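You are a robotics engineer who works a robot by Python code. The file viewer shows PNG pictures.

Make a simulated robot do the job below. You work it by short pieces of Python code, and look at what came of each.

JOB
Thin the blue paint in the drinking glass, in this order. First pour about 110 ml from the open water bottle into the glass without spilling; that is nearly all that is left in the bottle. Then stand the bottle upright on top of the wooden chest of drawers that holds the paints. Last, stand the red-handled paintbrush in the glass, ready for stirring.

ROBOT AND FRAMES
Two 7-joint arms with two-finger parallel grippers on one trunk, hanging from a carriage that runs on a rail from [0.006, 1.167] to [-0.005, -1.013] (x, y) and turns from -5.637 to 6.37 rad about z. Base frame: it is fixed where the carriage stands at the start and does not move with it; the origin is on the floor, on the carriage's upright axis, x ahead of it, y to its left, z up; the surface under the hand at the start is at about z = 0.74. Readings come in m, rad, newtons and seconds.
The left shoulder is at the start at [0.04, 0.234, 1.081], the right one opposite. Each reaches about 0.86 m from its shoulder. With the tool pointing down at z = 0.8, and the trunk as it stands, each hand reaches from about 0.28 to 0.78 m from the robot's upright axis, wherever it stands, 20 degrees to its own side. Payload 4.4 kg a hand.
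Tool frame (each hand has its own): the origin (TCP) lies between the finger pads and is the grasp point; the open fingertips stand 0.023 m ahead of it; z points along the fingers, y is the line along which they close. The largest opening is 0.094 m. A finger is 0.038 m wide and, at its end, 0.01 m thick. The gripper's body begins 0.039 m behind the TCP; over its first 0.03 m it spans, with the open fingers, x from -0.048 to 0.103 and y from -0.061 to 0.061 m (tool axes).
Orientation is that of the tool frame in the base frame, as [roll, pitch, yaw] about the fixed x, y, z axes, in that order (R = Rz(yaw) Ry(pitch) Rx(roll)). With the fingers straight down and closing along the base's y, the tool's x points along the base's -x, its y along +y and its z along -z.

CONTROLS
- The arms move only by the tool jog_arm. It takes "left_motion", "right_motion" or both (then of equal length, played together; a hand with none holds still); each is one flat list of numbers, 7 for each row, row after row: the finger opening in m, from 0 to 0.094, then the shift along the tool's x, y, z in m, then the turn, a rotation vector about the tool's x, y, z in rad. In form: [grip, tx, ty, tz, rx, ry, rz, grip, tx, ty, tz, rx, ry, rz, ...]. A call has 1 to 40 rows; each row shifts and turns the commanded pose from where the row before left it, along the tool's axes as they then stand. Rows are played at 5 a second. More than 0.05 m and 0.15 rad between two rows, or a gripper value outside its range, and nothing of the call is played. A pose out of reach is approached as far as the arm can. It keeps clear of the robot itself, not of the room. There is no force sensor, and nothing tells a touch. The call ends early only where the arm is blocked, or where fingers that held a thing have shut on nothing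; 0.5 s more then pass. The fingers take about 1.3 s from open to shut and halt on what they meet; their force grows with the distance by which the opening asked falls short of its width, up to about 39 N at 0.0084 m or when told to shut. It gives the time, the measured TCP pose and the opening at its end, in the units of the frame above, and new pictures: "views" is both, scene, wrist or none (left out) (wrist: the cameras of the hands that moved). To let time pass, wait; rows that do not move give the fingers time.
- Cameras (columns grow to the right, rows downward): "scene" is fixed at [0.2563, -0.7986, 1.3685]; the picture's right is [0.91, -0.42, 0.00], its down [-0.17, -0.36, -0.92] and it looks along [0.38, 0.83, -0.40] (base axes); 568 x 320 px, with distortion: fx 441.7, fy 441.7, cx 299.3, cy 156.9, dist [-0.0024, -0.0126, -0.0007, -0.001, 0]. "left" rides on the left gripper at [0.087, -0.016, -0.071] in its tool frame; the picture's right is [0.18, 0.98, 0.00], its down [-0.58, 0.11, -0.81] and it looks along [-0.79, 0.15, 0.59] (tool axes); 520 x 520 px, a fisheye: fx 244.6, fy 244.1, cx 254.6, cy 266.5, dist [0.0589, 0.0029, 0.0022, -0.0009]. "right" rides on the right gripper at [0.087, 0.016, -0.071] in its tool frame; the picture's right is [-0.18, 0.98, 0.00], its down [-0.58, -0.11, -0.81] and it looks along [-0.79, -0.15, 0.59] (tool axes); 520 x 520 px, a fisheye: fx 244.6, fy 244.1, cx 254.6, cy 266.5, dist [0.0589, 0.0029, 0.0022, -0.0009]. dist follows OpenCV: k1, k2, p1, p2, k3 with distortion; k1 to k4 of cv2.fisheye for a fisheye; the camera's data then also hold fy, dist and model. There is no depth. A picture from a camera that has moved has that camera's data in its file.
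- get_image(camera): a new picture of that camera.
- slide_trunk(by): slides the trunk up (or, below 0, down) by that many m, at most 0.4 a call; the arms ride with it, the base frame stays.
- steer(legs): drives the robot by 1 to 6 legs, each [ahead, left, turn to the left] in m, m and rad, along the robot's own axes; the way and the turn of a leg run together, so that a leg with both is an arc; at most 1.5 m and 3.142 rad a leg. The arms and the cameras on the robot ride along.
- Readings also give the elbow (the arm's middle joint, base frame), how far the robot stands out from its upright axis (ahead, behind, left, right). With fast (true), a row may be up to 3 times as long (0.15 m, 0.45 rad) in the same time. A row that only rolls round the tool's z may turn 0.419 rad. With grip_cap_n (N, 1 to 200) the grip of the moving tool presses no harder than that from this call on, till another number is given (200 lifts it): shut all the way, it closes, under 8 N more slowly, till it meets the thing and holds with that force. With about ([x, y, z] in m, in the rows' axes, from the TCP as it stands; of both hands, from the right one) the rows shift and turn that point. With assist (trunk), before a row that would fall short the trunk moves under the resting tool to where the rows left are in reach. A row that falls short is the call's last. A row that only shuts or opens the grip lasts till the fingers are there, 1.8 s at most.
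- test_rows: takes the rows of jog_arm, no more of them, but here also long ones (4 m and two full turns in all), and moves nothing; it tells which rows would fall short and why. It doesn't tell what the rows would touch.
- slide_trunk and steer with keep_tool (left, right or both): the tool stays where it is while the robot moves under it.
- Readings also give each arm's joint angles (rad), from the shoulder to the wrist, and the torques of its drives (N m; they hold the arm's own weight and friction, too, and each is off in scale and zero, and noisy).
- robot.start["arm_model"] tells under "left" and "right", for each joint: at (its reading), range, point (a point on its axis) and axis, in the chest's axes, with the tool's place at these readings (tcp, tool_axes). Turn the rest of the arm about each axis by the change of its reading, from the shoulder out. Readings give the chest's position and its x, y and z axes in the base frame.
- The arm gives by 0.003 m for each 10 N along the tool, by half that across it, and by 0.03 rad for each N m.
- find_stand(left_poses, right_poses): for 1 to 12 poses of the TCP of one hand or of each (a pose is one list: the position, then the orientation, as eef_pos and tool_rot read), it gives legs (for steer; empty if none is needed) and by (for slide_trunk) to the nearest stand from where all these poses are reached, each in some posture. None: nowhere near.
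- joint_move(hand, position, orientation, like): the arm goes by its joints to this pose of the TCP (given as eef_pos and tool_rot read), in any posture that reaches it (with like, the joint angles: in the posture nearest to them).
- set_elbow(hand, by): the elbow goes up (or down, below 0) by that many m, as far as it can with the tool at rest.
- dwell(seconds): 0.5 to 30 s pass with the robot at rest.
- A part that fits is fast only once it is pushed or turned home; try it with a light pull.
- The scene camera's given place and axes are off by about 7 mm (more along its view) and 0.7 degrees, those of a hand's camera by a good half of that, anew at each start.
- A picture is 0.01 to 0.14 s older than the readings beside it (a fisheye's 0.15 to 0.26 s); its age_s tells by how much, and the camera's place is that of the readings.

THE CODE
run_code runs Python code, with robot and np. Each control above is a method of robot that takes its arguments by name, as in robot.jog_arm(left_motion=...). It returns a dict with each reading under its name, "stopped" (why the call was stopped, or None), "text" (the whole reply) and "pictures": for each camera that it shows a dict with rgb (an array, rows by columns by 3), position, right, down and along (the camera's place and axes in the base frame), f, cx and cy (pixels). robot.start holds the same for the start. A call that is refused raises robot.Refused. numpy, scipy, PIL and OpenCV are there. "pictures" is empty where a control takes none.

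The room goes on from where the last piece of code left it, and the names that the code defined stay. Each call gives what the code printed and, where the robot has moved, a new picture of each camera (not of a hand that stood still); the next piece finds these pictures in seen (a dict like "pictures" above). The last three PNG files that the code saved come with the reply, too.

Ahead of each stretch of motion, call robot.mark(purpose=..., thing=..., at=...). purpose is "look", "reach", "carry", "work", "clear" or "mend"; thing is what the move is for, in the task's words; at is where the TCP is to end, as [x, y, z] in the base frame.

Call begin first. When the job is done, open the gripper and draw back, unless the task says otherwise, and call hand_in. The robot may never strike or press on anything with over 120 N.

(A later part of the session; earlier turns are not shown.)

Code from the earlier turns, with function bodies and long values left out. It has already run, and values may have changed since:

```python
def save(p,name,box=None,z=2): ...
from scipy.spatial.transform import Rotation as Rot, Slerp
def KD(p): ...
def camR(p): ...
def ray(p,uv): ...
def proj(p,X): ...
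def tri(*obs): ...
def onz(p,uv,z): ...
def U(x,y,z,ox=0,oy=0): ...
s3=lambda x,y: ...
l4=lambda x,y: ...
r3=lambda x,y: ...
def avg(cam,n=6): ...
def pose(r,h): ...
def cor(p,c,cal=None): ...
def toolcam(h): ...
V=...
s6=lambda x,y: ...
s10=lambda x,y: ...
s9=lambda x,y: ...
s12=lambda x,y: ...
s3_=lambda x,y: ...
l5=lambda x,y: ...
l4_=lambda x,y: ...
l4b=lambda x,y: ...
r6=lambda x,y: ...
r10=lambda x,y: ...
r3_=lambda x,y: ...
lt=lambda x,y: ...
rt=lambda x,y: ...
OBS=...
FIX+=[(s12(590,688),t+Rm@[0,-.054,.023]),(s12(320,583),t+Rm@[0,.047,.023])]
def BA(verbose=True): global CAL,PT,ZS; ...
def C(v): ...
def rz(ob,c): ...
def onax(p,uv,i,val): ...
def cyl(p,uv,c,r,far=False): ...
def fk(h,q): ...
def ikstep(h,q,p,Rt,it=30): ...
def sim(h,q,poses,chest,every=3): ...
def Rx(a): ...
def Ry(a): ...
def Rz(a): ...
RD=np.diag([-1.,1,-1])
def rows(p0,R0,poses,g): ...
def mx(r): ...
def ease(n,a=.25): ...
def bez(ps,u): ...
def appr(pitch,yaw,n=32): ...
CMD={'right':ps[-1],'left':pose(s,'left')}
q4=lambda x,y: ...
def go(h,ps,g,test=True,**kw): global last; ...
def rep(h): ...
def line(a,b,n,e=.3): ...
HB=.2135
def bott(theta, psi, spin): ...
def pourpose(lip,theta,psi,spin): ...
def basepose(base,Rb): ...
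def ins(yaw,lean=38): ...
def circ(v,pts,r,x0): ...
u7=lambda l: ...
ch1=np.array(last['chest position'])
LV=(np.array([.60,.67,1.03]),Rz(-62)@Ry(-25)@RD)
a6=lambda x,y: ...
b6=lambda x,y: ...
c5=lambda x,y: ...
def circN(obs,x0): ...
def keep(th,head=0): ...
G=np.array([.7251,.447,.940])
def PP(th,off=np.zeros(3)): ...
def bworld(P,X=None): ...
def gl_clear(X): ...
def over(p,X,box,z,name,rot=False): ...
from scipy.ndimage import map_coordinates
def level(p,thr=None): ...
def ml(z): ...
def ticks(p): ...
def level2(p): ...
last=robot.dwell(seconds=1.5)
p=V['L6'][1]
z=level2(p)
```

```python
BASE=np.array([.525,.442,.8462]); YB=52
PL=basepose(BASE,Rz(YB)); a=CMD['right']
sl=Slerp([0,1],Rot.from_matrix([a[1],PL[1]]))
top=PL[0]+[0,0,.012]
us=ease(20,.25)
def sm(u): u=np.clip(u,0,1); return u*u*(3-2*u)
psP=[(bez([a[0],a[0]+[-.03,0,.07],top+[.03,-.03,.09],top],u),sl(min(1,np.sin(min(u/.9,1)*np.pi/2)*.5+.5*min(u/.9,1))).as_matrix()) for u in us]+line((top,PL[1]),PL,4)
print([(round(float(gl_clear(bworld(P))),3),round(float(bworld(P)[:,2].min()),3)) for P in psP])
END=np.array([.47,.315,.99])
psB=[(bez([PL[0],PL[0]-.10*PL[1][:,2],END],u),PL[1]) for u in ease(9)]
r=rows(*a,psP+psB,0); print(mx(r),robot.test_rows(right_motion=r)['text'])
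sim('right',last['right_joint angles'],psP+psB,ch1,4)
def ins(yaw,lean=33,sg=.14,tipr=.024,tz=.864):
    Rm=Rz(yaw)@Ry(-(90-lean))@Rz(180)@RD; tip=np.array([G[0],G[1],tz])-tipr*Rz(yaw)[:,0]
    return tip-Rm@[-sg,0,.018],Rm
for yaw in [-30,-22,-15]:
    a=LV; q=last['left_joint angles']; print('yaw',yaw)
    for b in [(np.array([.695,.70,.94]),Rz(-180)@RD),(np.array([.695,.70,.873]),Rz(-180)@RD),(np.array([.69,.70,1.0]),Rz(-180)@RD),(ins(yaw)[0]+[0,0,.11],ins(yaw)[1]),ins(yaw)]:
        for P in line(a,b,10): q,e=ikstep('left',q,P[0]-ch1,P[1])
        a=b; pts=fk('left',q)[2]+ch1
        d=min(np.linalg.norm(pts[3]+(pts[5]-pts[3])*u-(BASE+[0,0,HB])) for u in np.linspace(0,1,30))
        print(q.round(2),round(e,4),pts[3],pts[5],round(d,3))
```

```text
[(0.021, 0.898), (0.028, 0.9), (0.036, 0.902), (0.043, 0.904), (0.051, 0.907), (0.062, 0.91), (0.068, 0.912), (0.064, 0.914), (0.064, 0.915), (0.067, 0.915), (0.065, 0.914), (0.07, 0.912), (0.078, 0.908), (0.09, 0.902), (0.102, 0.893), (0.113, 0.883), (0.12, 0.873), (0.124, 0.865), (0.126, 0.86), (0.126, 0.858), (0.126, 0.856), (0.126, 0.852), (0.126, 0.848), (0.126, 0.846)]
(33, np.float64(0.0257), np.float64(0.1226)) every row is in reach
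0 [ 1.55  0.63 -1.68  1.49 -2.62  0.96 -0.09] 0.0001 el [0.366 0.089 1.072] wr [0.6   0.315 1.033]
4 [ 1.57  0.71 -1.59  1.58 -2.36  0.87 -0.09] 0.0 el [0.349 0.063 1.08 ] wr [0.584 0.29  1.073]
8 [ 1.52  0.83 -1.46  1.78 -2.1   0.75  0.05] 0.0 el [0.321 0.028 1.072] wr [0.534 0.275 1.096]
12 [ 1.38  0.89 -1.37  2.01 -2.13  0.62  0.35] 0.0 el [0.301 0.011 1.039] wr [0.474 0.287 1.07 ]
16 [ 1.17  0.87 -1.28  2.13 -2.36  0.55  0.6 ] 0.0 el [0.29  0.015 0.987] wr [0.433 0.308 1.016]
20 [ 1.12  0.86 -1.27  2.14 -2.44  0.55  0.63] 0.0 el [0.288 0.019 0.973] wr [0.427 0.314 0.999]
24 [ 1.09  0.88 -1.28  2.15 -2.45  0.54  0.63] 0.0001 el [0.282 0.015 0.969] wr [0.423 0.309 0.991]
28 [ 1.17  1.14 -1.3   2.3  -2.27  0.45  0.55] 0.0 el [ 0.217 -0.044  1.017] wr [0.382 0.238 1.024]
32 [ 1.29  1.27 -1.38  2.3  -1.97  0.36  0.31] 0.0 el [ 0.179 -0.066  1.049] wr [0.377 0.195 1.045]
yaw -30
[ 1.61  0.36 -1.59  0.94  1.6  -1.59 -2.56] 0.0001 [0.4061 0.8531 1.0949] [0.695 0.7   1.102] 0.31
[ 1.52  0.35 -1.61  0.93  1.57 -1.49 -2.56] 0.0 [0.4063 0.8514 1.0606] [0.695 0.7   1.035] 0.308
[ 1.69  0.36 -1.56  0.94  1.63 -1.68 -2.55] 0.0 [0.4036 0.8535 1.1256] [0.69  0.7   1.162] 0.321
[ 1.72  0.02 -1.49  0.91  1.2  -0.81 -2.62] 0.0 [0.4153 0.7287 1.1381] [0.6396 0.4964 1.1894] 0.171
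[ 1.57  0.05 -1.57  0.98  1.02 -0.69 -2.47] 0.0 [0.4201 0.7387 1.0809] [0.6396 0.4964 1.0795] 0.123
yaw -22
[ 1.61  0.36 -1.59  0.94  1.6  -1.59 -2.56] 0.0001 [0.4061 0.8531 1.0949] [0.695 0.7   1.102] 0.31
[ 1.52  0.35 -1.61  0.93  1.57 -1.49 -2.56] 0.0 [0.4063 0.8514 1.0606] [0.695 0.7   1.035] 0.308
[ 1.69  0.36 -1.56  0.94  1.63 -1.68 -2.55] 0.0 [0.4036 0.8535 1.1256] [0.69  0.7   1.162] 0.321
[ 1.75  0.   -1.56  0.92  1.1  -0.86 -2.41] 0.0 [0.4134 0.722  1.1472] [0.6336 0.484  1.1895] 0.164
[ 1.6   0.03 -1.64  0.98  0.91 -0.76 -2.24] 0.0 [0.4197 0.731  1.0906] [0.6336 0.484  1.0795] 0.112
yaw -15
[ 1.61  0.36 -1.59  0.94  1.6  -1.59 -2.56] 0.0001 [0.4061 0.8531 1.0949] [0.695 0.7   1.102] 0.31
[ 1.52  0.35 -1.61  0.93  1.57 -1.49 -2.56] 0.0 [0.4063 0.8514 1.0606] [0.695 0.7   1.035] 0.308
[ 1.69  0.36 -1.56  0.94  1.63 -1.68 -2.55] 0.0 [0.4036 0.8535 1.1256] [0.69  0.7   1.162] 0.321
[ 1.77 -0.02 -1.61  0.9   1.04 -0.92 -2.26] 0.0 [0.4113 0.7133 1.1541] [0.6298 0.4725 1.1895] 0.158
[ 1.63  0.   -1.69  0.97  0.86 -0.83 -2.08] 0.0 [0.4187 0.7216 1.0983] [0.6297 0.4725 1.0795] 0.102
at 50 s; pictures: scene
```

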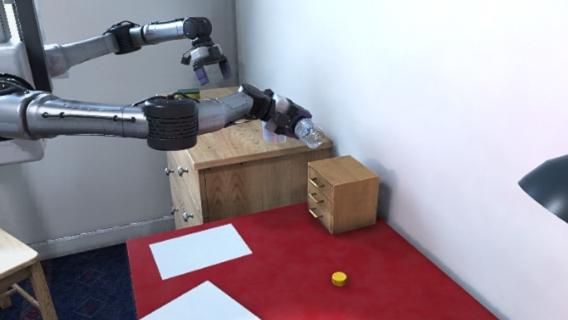

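```python
BASE=np.array([.53,.445,.8462]); PL=basepose(BASE,Rz(YB)); a=CMD['right']; top=PL[0]+[0,0,.012]
psP=[(bez([a[0],a[0]+[-.03,0,.07],top+[.03,-.03,.09],top],u),sl(min(1,np.sin(min(u/.9,1)*np.pi/2)*.5+.5*min(u/.9,1))).as_matrix()) for u in us]+line((top,PL[1]),PL,4)
robot.mark(purpose='carry',thing='water bottle',at=PL[0].tolist())
go('right',psP,0.0)
V['L7']=('left',avg('left',4)); V['R7']=('right',avg('right',4))
over(C('L7'),bworld(pose(last,'right'))[:36:2],(40,90,180,240),8,'l.png',True)
save(V['R7'][1],'r.png',(160,130,350,305),7)
z=level2(V['L7'][1]); print(z,ml(np.median(z)))
```

```text
(24, np.float64(0.0222), np.float64(0.1226))
stopped None t 54.8 p [0.5244 0.4382 0.9373] err [-0.0006  0.0011  0.0033] [ 0.002  -0.0024  0.0015] w 0.0604 
 q [1.103, 0.831, -1.274, 2.112, -2.433, 0.541, 0.604] tau [16.99, 3.46, 6.48, 0.75, -0.36, 0.45, -0.09] el [0.2885, 0.022, 0.9665] chest [0.0035, 0.516, 1.0818]
[0.9073 0.9062 0.906  0.9058 0.906 ] 118.85198263940447
at 55 s; pictures: scene, right, l.png, r.png
```

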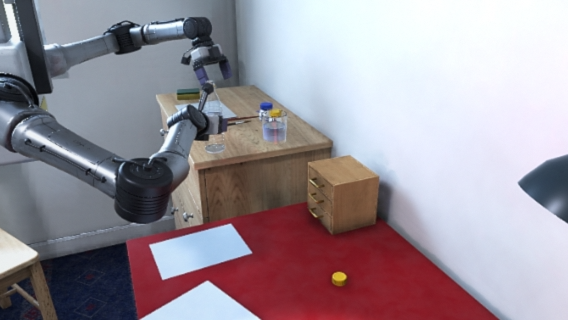

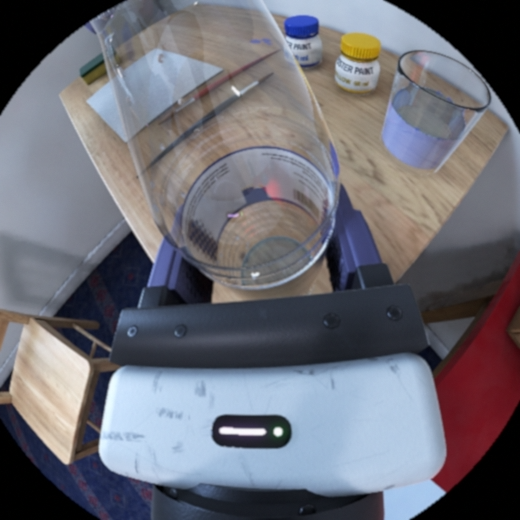

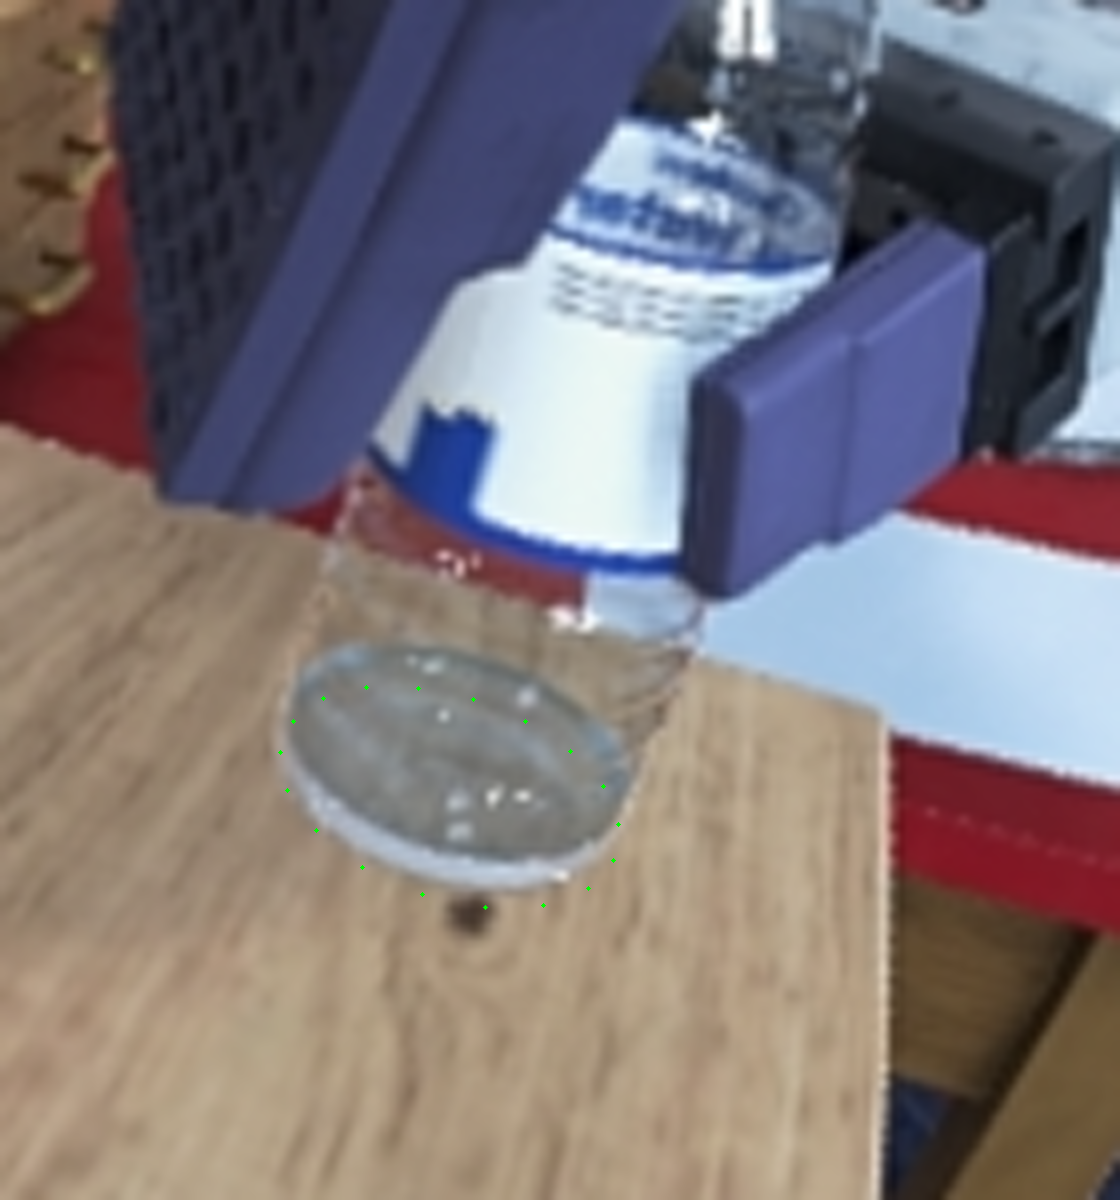

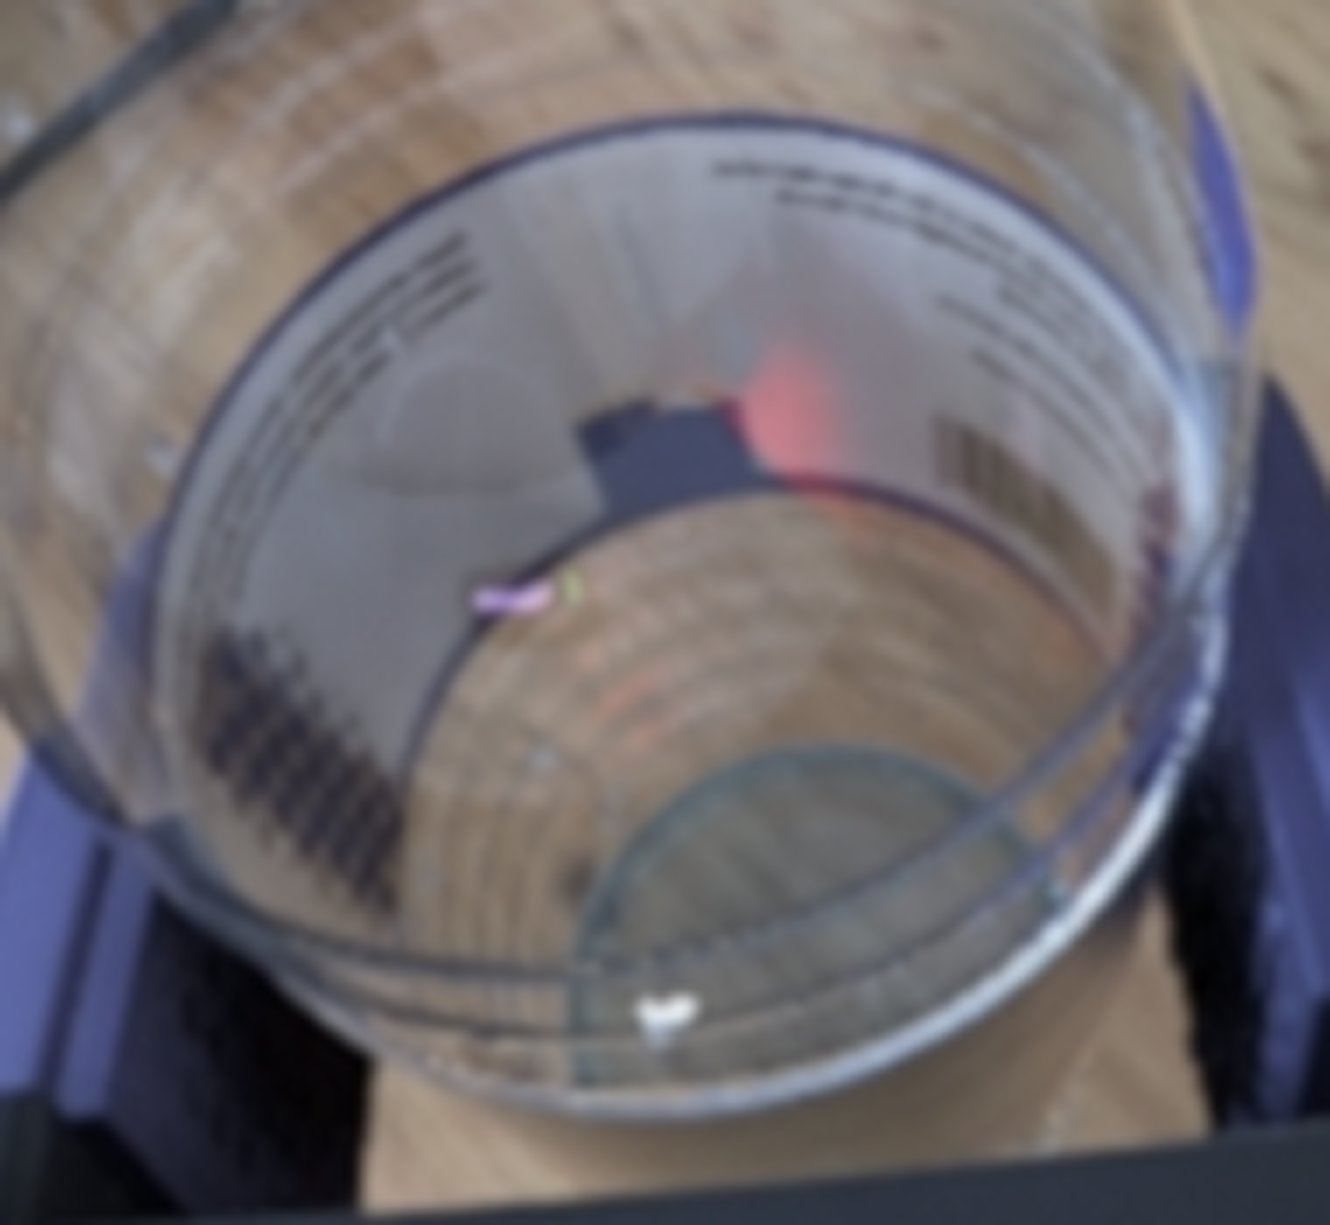

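```python
END=np.array([.475,.315,.99])
psB=[(bez([PL[0],PL[0]-.10*PL[1][:,2],END],u),PL[1]) for u in ease(9)]
FP=np.array([[x,y,z] for x in(-.019,.019) for y in(-.047,.047) for z in np.linspace(-.03,.023,8)])
print([round(float(np.linalg.norm((p+FP@Rm.T)[:,:2]-BASE[:2],axis=1).min()),3) for p,Rm in psB])
robot.mark(purpose='clear',thing='water bottle',at=END.tolist())
go('right',[PL]+psB,.094,views='both')
V['R8']=('right',avg('right',4)); V['S8']=('scene',avg('scene',4))
save(V['R8'][1],'r.png',(100,0,460,240),4)
```

```text
[0.046, 0.046, 0.052, 0.064, 0.077, 0.09, 0.101, 0.107, 0.109]
(10, np.float64(0.0259), np.float64(0.0))
stopped None t 57.9 p [0.474  0.315  0.9914] err [-0.001   0.      0.0014] [ 0.0008 -0.0023 -0.0054] w 0.094 
 q [1.299, 1.25, -1.381, 2.283, -1.984, 0.367, 0.323] tau [16.21, 3.22, 9.72, 0.91, -0.29, -1.25, 0.09] el [0.1841, -0.0639, 1.0457] chest [0.0032, 0.5162, 1.0816]
at 58 s; pictures: scene, right, r.png
```

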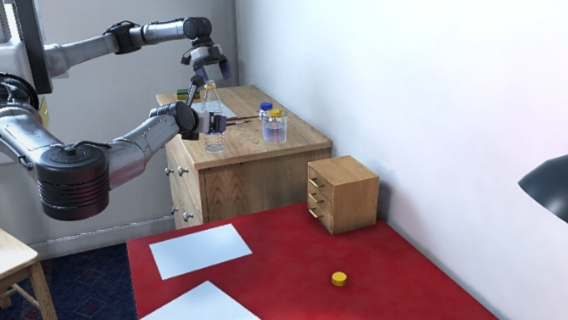

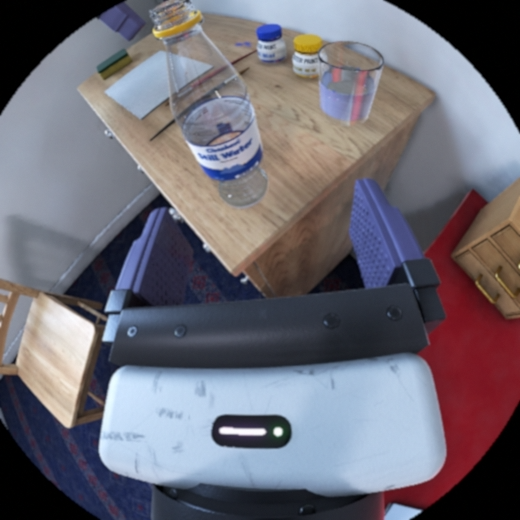

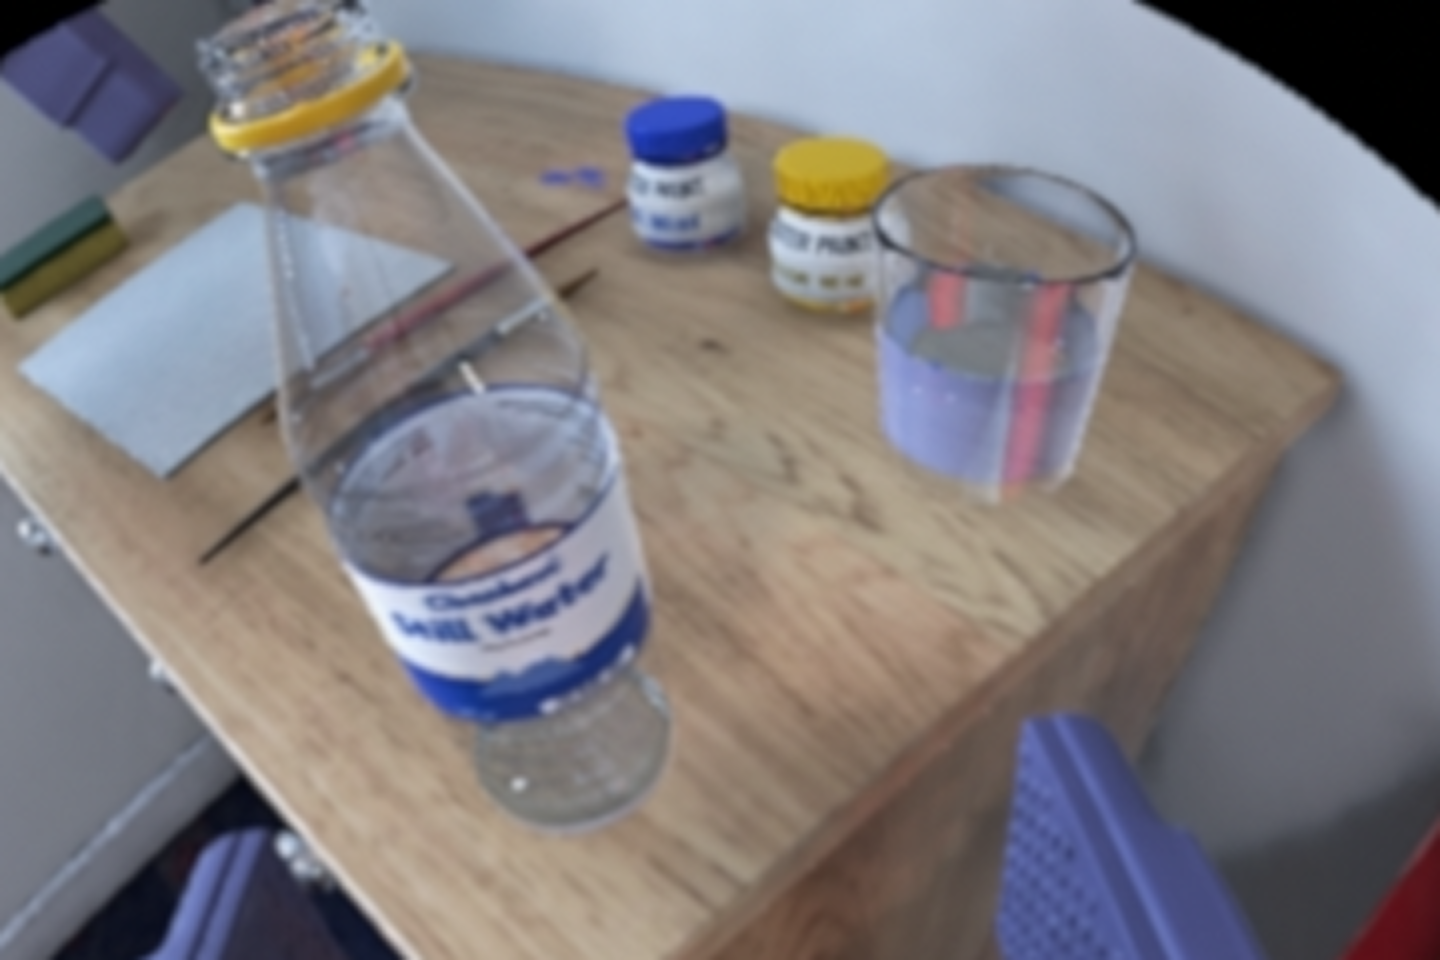

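```python
RB=Rz(-179.4)@RD
PB=np.array([.694,.700,.8735])
a=CMD['left']; pre=PB+[0,0,.04]
ps=[(bez([a[0],[.685,.70,1.0],pre],u),Rz(-62-117.4*u)@Ry(-25*(1-u))@RD) for u in ease(19,.2)]
robot.mark(purpose='reach',thing='red-handled paintbrush',at=PB.tolist())
go('left',ps,np.r_[np.linspace(.088,.032,12),[.032]*7])
V['L9']=('left',avg('left',4)); V['R9']=('right',avg('right',4)); ST9=last
save(V['L9'][1],'l.png',(0,0,520,330),3)
save(V['R9'][1],'r.png',(140,0,300,130),8)
```

```text
(19, np.float64(0.0113), np.float64(0.1377))
stopped None t 62.1 p [0.6942 0.7001 0.9133] err [ 0.0002  0.0001 -0.0002] [ 0.0046  0.001  -0.0035] w 0.0315 
 q [1.567, 0.361, -1.592, 0.941, 1.578, -1.555, -2.552] tau [25.49, -0.74, 7.54, -0.76, -0.36, 0.19, 0.08] el [0.4045, 0.8529, 1.0807] chest [0.0029, 0.5156, 1.0841]
at 62 s; pictures: scene, left, l.png, r.png
```

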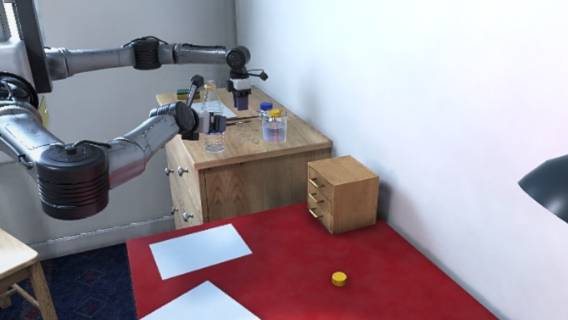

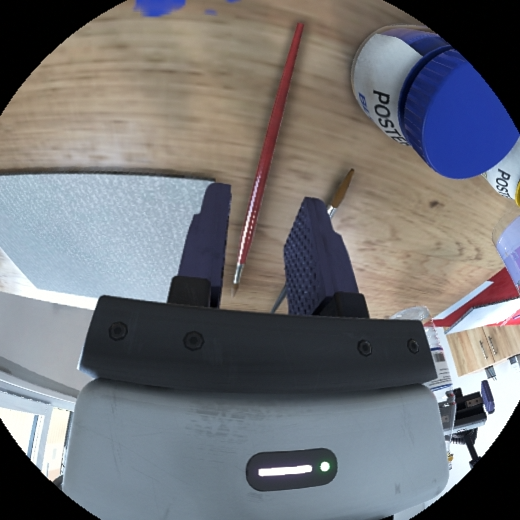

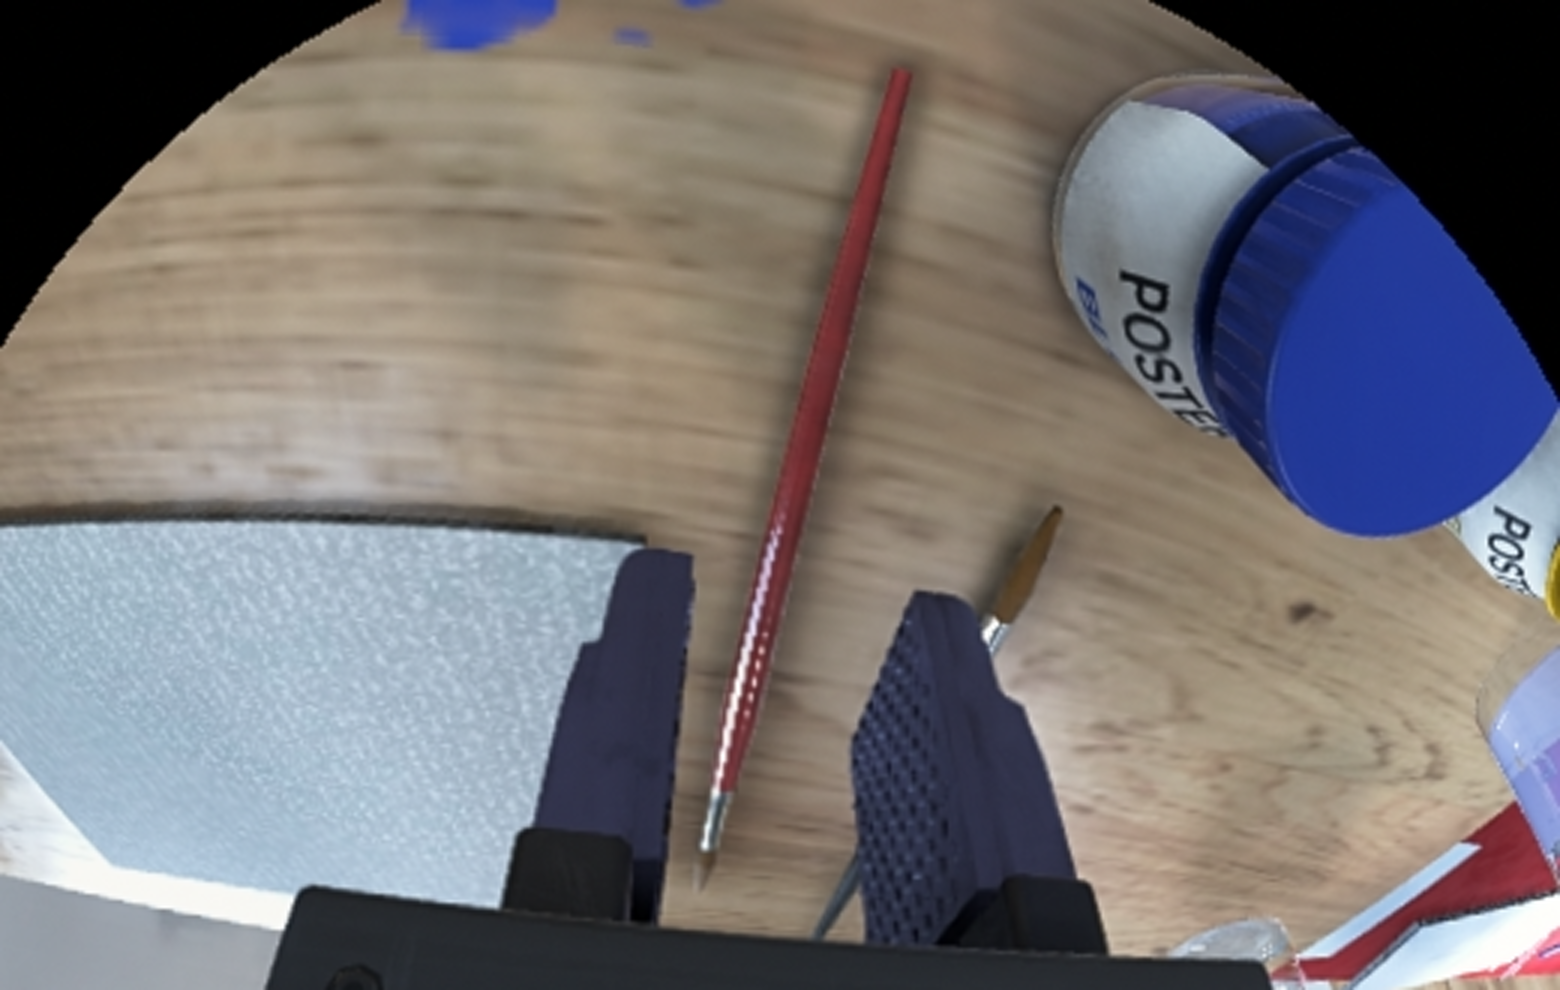

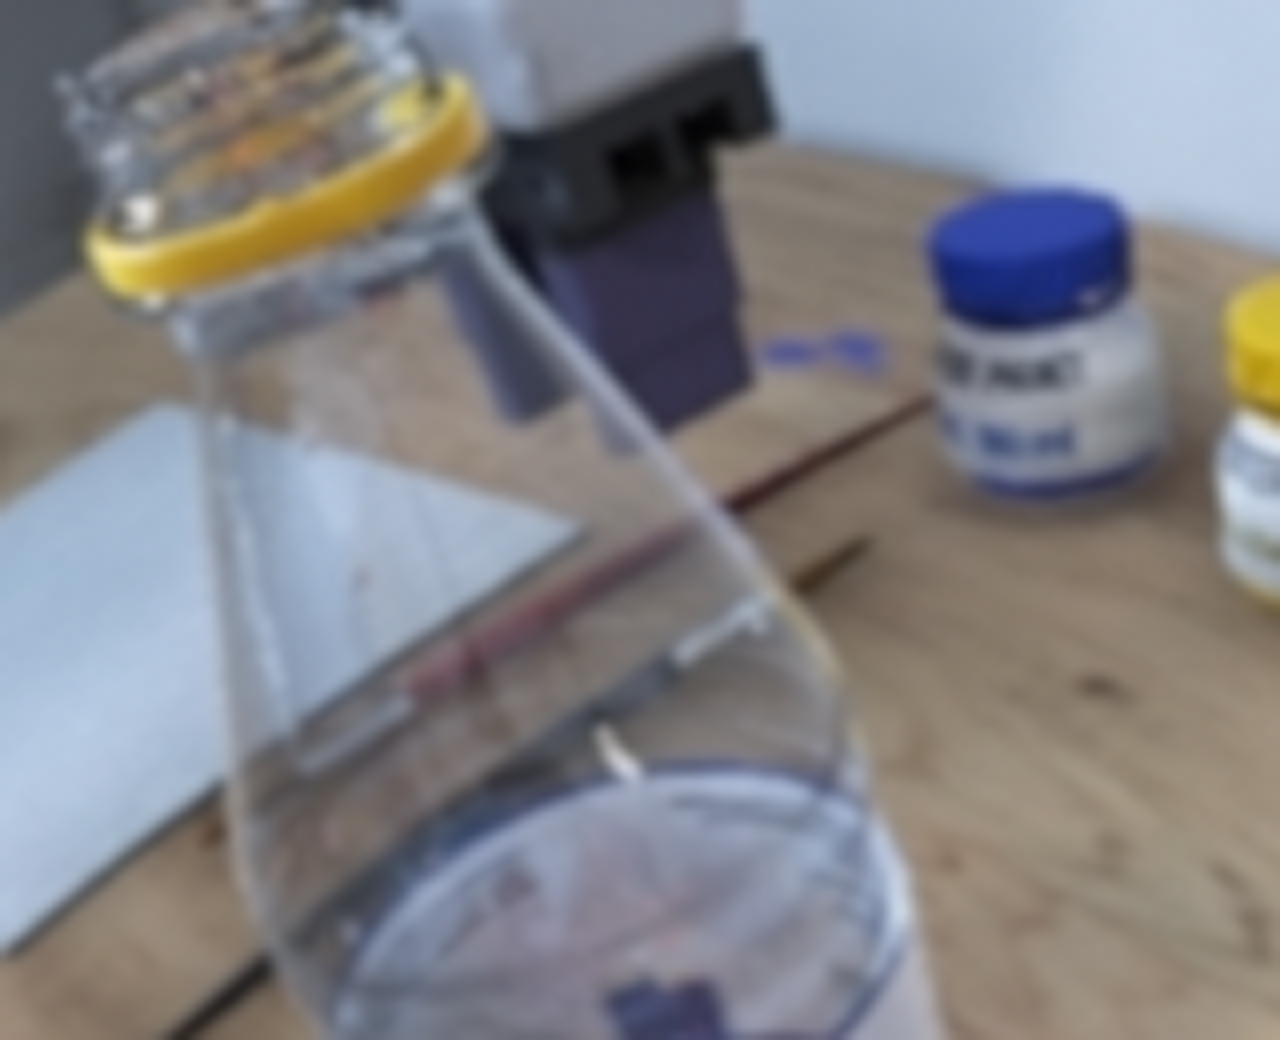

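```python
d3=lambda x,y:('L9',U(x,y,3)); e4=lambda x,y:('R8',U(x,y,4,100,0))
for n,o in [('red_end',d3(903,70)),('red_fb',d3(722,792)),('red_fa',d3(708,852)),('red_tip',d3(699,892)),('blk2',d3(1058,506)),('C_knot2',d3(1302,610)),('C_knot2',e4(712,344)),('blk2',e4(598,271)),('blk1',e4(200,563)),('pap1',e4(162,476)),('pap3',e4(454,264))]:
    print(n,proj(C(o[0]),PT[n])[0]-o[1]); OBS[n].append(o)
OBS['C_knot2']=[o for o in OBS['C_knot2'] if o[0]!='R3']
FIX+=[(('Lt',U(693,555,3)),[.019,-.0158,.023]),(('Lt',U(915,591,3)),[.019,.0158,.023]),(('Lt',U(851,741,3)),[-.019,.0158,.023])]
BA(False)
for n in ['red_tip','red_fa','red_fb','red_end','pap3','rim','C_knot2']: print(n,PT[n])
for l,r_ in [((892,72),(913,75)),((828,300),(858,305)),((780,490),(813,495)),((745,620),(778,627))]:
    A,B_=onz(C('L9'),U(*l,3),.854),onz(C('L9'),U(*r_,3),.854); print((A+B_)/2,np.linalg.norm(A-B_))
print(onz(C('L9'),U(645,543,3),.853))
```

```text
red_end [-7.0235  5.2786]
red_fb [ 0.028  -3.3285]
red_fa [ 0.112  -3.3064]
red_tip [-0.6394 -1.6585]
blk2 [-0.8227 -0.7664]
C_knot2 [ 0.7037 -1.2944]
C_knot2 [ 0.4013 -2.1748]
blk2 [-0.0224 -2.9075]
blk1 [-0.4596 -1.8792]
pap1 [-0.2654 -2.0392]
pap3 [-0.3221 -2.2075]
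cost 80.60221191846261 {'scene': array([-0.0063, -0.0008,  0.0096, -0.0006, -0.0067, -0.0047]), 'left': array([-0.002 , -0.0008,  0.0078,  0.0059, -0.0039,  0.0018]), 'right': array([-0.0035,  0.0012, -0.0004, -0.008 , -0.0048, -0.0016])} [0.7407 0.8479 0.8792]
res bluecap L0 [0.5967 2.2369]
res blk2 R8 [ 0.4081 -3.5856]
res pap1 R3 [1.0808 3.1831]
res pap1 R8 [-0.1078 -1.9997]
res pap3 R8 [-0.1551 -2.5041]
res red_fa R3 [-1.8044  0.1479]
res red_fb L0 [2.7892 0.6466]
res red_end L0 [-2.1979  0.0269]
res fix Lt [ 2.2579 -0.5224]
res fix Rt [-1.9572 -0.2985]
res fix Rt [-1.8022  1.2131]
res fix Lt [ 2.5728 -0.2743]
red_tip [0.5552 0.6987 0.8557]
red_fa [0.5836 0.6989 0.8569]
red_fb [0.6149 0.6992 0.8571]
red_end [0.7808 0.6992 0.8505]
pap3 [0.6871 0.7269 0.8523]
rim [0.7242 0.4465 0.9391]
C_knot2 [0.7067 0.5666 0.8478]
[0.7802 0.6994 0.854 ] 0.0029985879086574753
[0.7432 0.6991 0.854 ] 0.00492840432349947
[0.7059 0.6987 0.854 ] 0.0063541664580847625
[0.6725 0.6991 0.854 ] 0.00749016355494268
[0.6885 0.7261 0.853 ]
at 62 s; pictures: none, as the robot has not moved
```

```python
RB=Rz(-179.8)@RD; PB=np.array([.692,.699,.873])
ps=line(CMD['left'],(PB,RB),6)
robot.mark(purpose='reach',thing='red-handled paintbrush',at=PB.tolist())
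go('left',ps+[ps[-1]],[.024]*6+[0.0],grip_cap_n=18)
V['L10']=('left',avg('left',3)); GB=last
save(V['L10'][1],'l.png',(150,0,400,330),4)
```

```text
(7, np.float64(0.0096), np.float64(0.0017))
stopped None t 64.8 p [0.6927 0.6996 0.8729] err [ 0.0007  0.0006 -0.0001] [-0.0016  0.005   0.0035] w 0.0064 
 q [1.504, 0.365, -1.59, 0.946, 1.548, -1.503, -2.548] tau [25.58, -0.45, 8.09, -0.37, -0.21, 0.14, 0.12] el [0.4036, 0.8547, 1.0594] chest [0.0029, 0.5157, 1.0841]
at 65 s; pictures: scene, left, l.png
```

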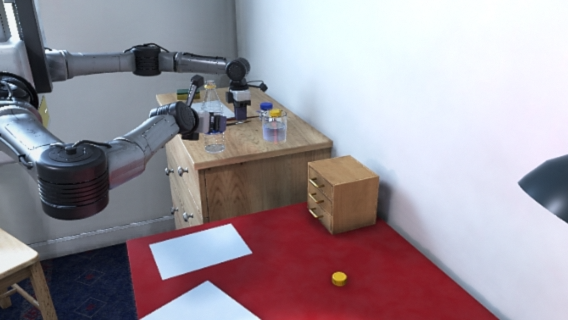

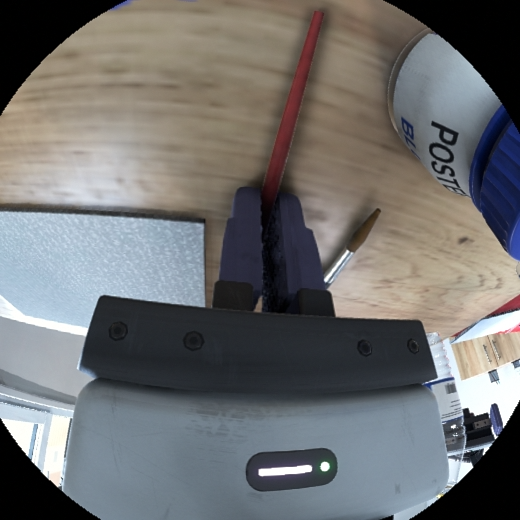

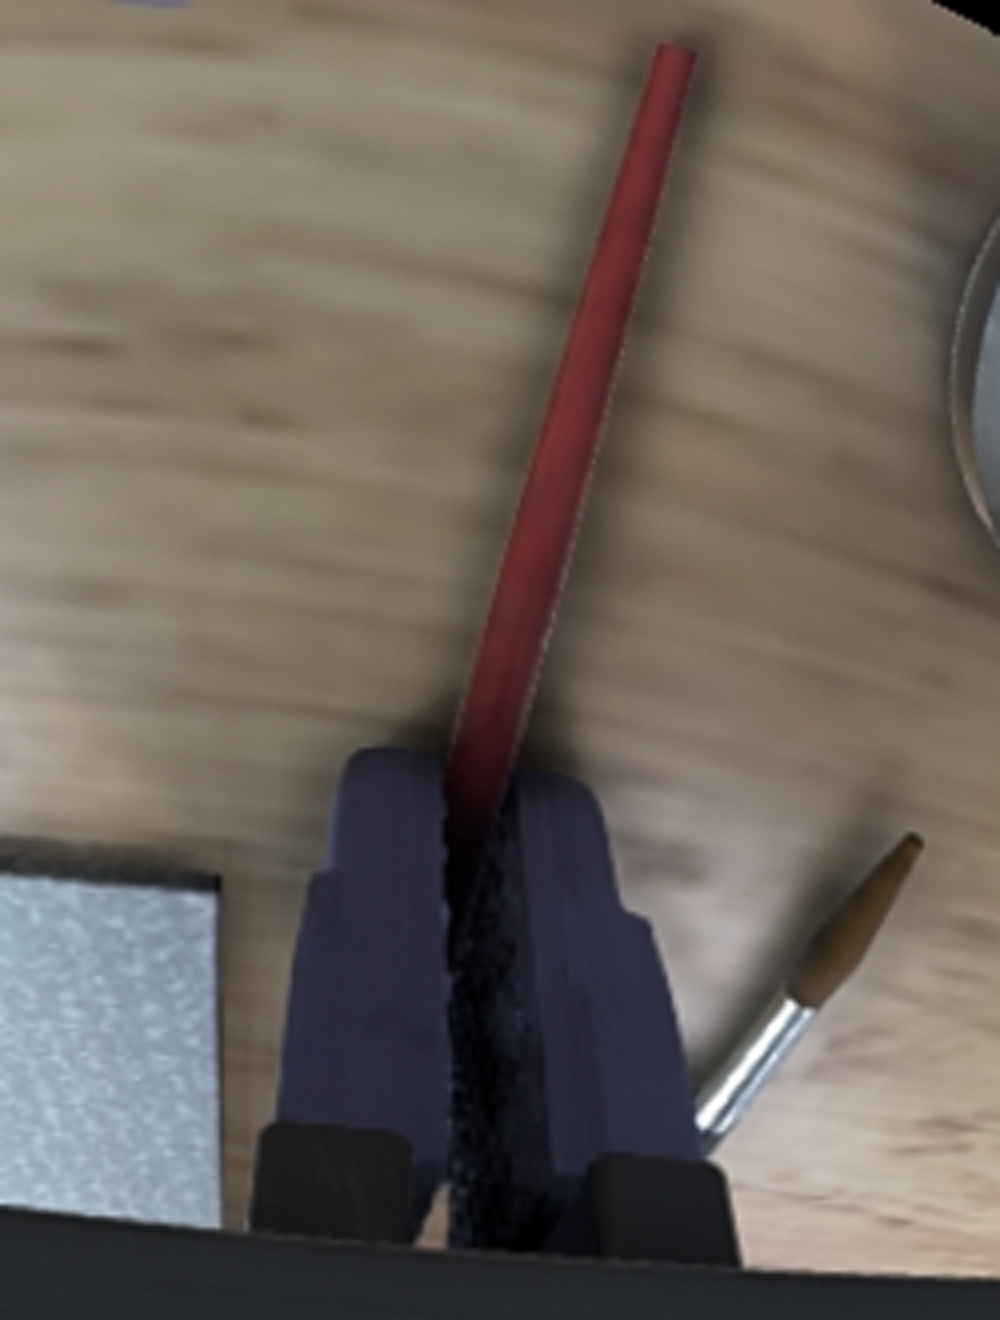

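```python
pb,Rb_=pose(GB,'left'); TIP=Rb_.T@(np.array([.5555,.6988,.8565])-pb); HEND=Rb_.T@(PT['red_end']-pb); TIP[1]=0; HEND[1]=0; print(TIP,HEND)
YI=-36; LEAN=33.5; fI=Rz(YI)[:,0]
def RI(u): return Rz(YI*u)@Ry(-(90-LEAN)*u)@RB
t0=PB+RB@TIP; t1=np.array([G[0],G[1],.958])-.014*fI
ps=[]
for u in ease(18,.25):
    Rm=RI(sm((u-.05)/.95)); tp=bez([t0,t0+[0,0,.13],t1+[-.02,.03,.06],t1],u); ps.append((tp-Rm@TIP,Rm))
for p,Rm in ps[::2]: print(p,p+Rm@TIP,p+Rm@HEND)
robot.mark(purpose='carry',thing='red-handled paintbrush',at=(np.array([G[0],G[1],.864])-.026*fI-RI(1)@TIP).tolist())
go('left',ps,0.0)
def look(n):
    V['L'+n]=('left',avg('left',3)); V['R'+n]=('right',avg('right',3)); V['S'+n]=('scene',avg('scene',3))
    p,Rm=pose(last,'left'); X=np.array([p+Rm@(TIP+(HEND-TIP)*k) for k in [0,.126,.265,1]])
    over(C('R'+n),X,(280,0,420,140),8,'r.png'); over(C('S'+n),X,(220,30,340,160),8,'s.png'); over(C('L'+n),X,(100,0,420,330),3,'l.png')
look('11')
```

```text
[-0.1371  0.      0.0171] [0.0882 0.     0.022 ]
[0.692  0.699  0.8762] [0.5549 0.6985 0.8591] [0.7802 0.6993 0.8542]
[0.6941 0.6955 0.9004] [0.557  0.6952 0.8831] [0.7824 0.6957 0.8786]
[0.7056 0.6695 0.9502] [0.5702 0.6751 0.9235] [0.7951 0.6658 0.9344]
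[0.7233 0.6175 1.0058] [0.5954 0.6364 0.9571] [0.8132 0.6042 1.0051]
[0.7379 0.5556 1.0537] [0.6268 0.5881 0.9782] [0.8232 0.5305 1.0726]
[0.7469 0.4981 1.0863] [0.6596 0.5379 0.9869] [0.8218 0.4638 1.1247]
[0.7533 0.4541 1.0989] [0.6887 0.4933 0.9832] [0.8162 0.4155 1.152 ]
[0.7596 0.4283 1.0925] [0.7075 0.4647 0.9698] [0.8152 0.3892 1.1528]
[0.7633 0.4203 1.0832] [0.7133 0.456  0.9595] [0.8177 0.3811 1.1446]
(18, np.float64(0.0406), np.float64(0.1358))
stopped None t 68.7 p [0.7645 0.4205 1.0819] err [0.0007 0.001  0.0001] [ 0.0027 -0.0006 -0.0021] w 0.0064 
 q [1.67, -0.002, -1.456, 0.824, 1.314, -0.763, -2.84] tau [26.24, -0.11, 6.68, -0.15, -0.53, 0.86, 0.07] el [0.4153, 0.7175, 1.1243] chest [0.0029, 0.5157, 1.0803]
at 69 s; pictures: scene, left, r.png, s.png, l.png
```

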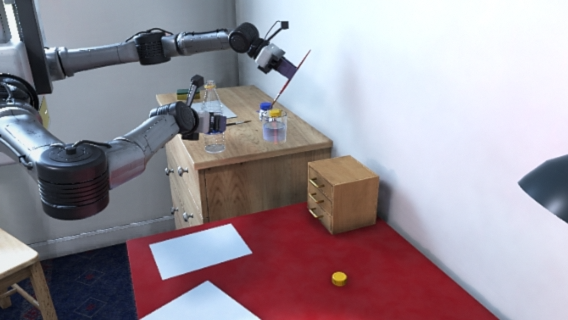

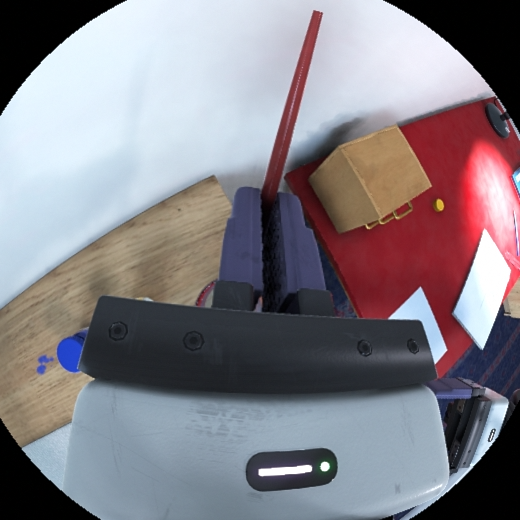

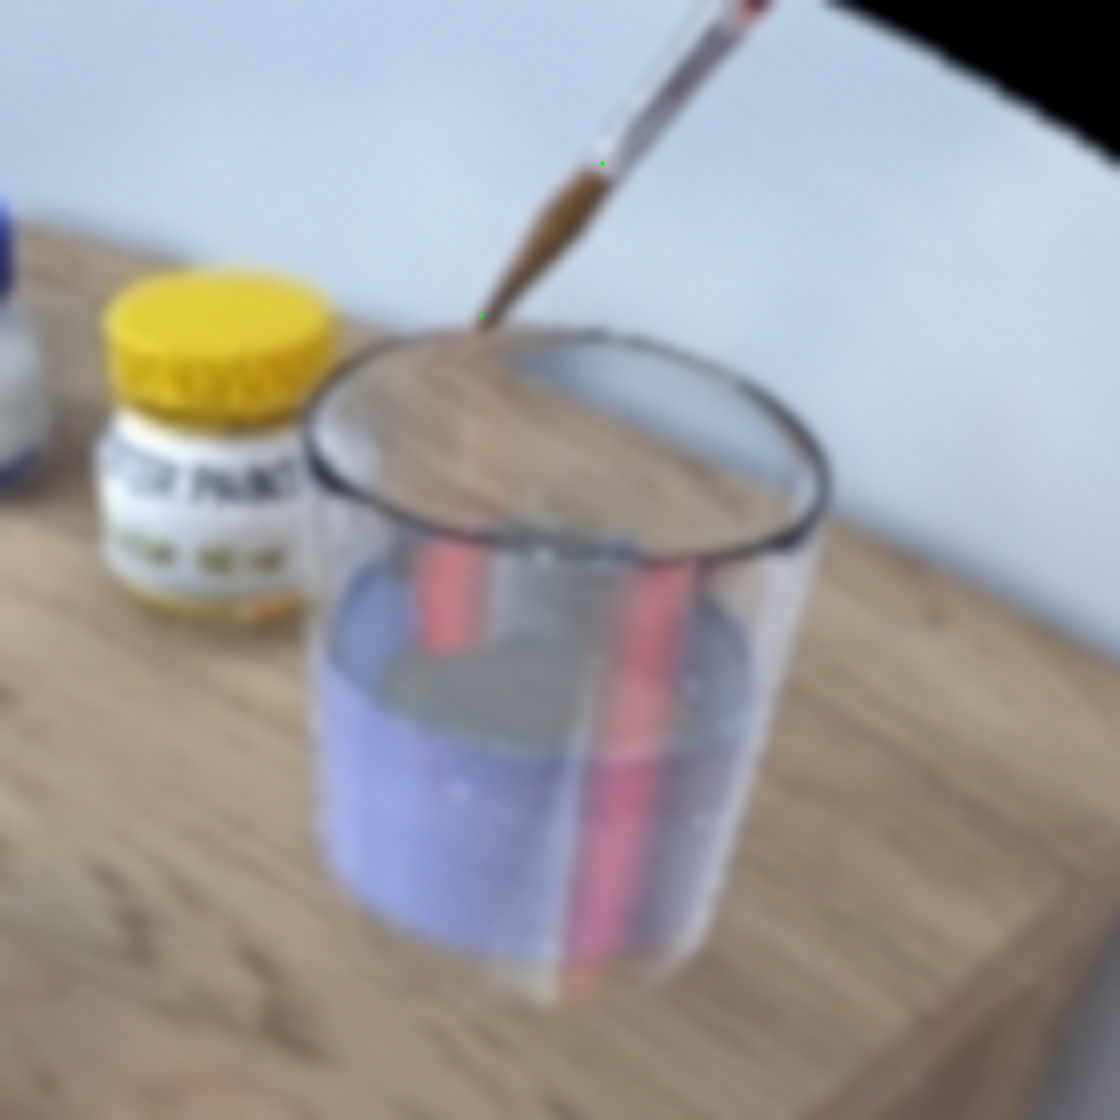

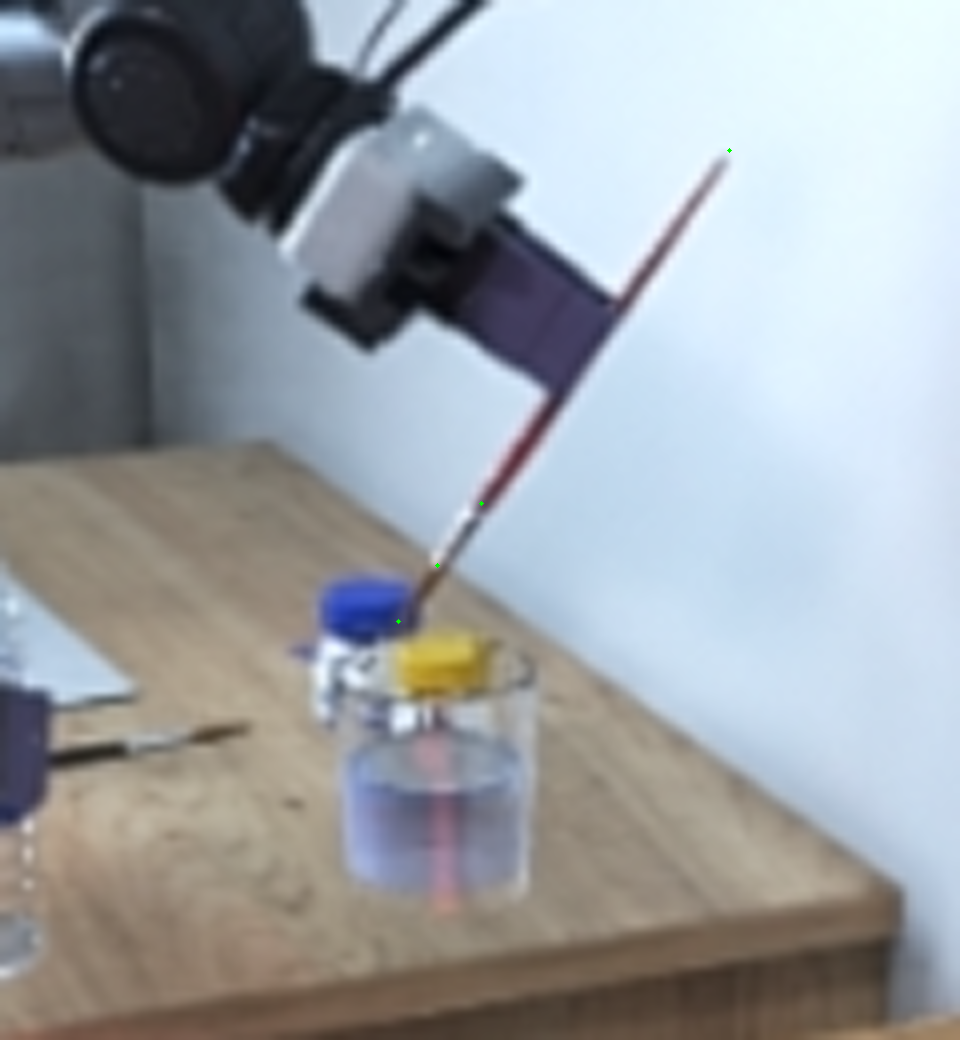

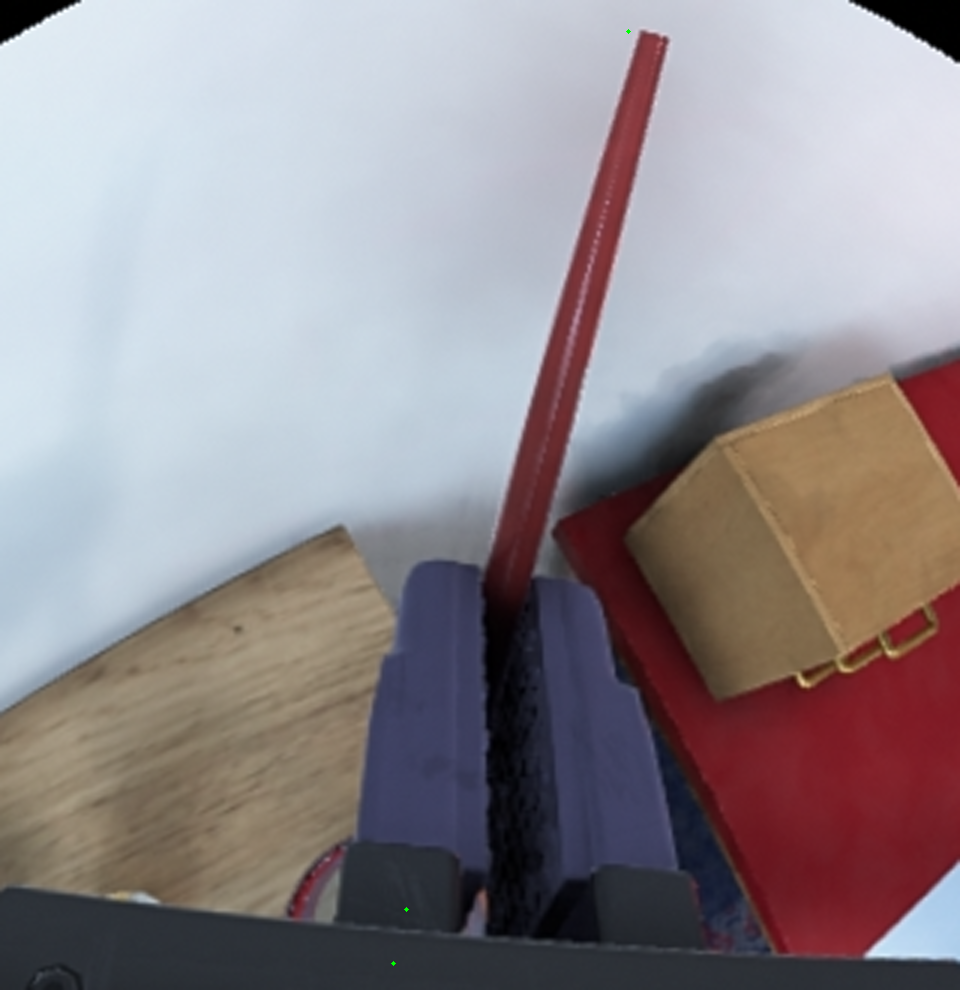

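```python
t2=np.array([.7246,.4468,.8635])-.026*fI; Rm=RI(1)
ps=[(bez([t1,(t1+t2)/2-.002*fI,t2],u)-Rm@TIP,Rm) for u in ease(10,.35)]
go('left',ps,0.0)
look('12')
```

```text
(10, np.float64(0.0145), np.float64(0.0))
stopped None t 71.0 p [0.7528 0.4268 0.9866] err [-0.0007  0.0004 -0.0007] [ 0.0027 -0.0006 -0.0021] w 0.0064 
 q [1.552, 0.072, -1.548, 0.976, 1.15, -0.649, -2.665] tau [25.67, -0.42, 8.09, -0.19, -0.5, 0.76, 0.07] el [0.4232, 0.7438, 1.0729] chest [0.0029, 0.5157, 1.0808]
at 72 s; pictures: scene, left, r.png, s.png, l.png
```

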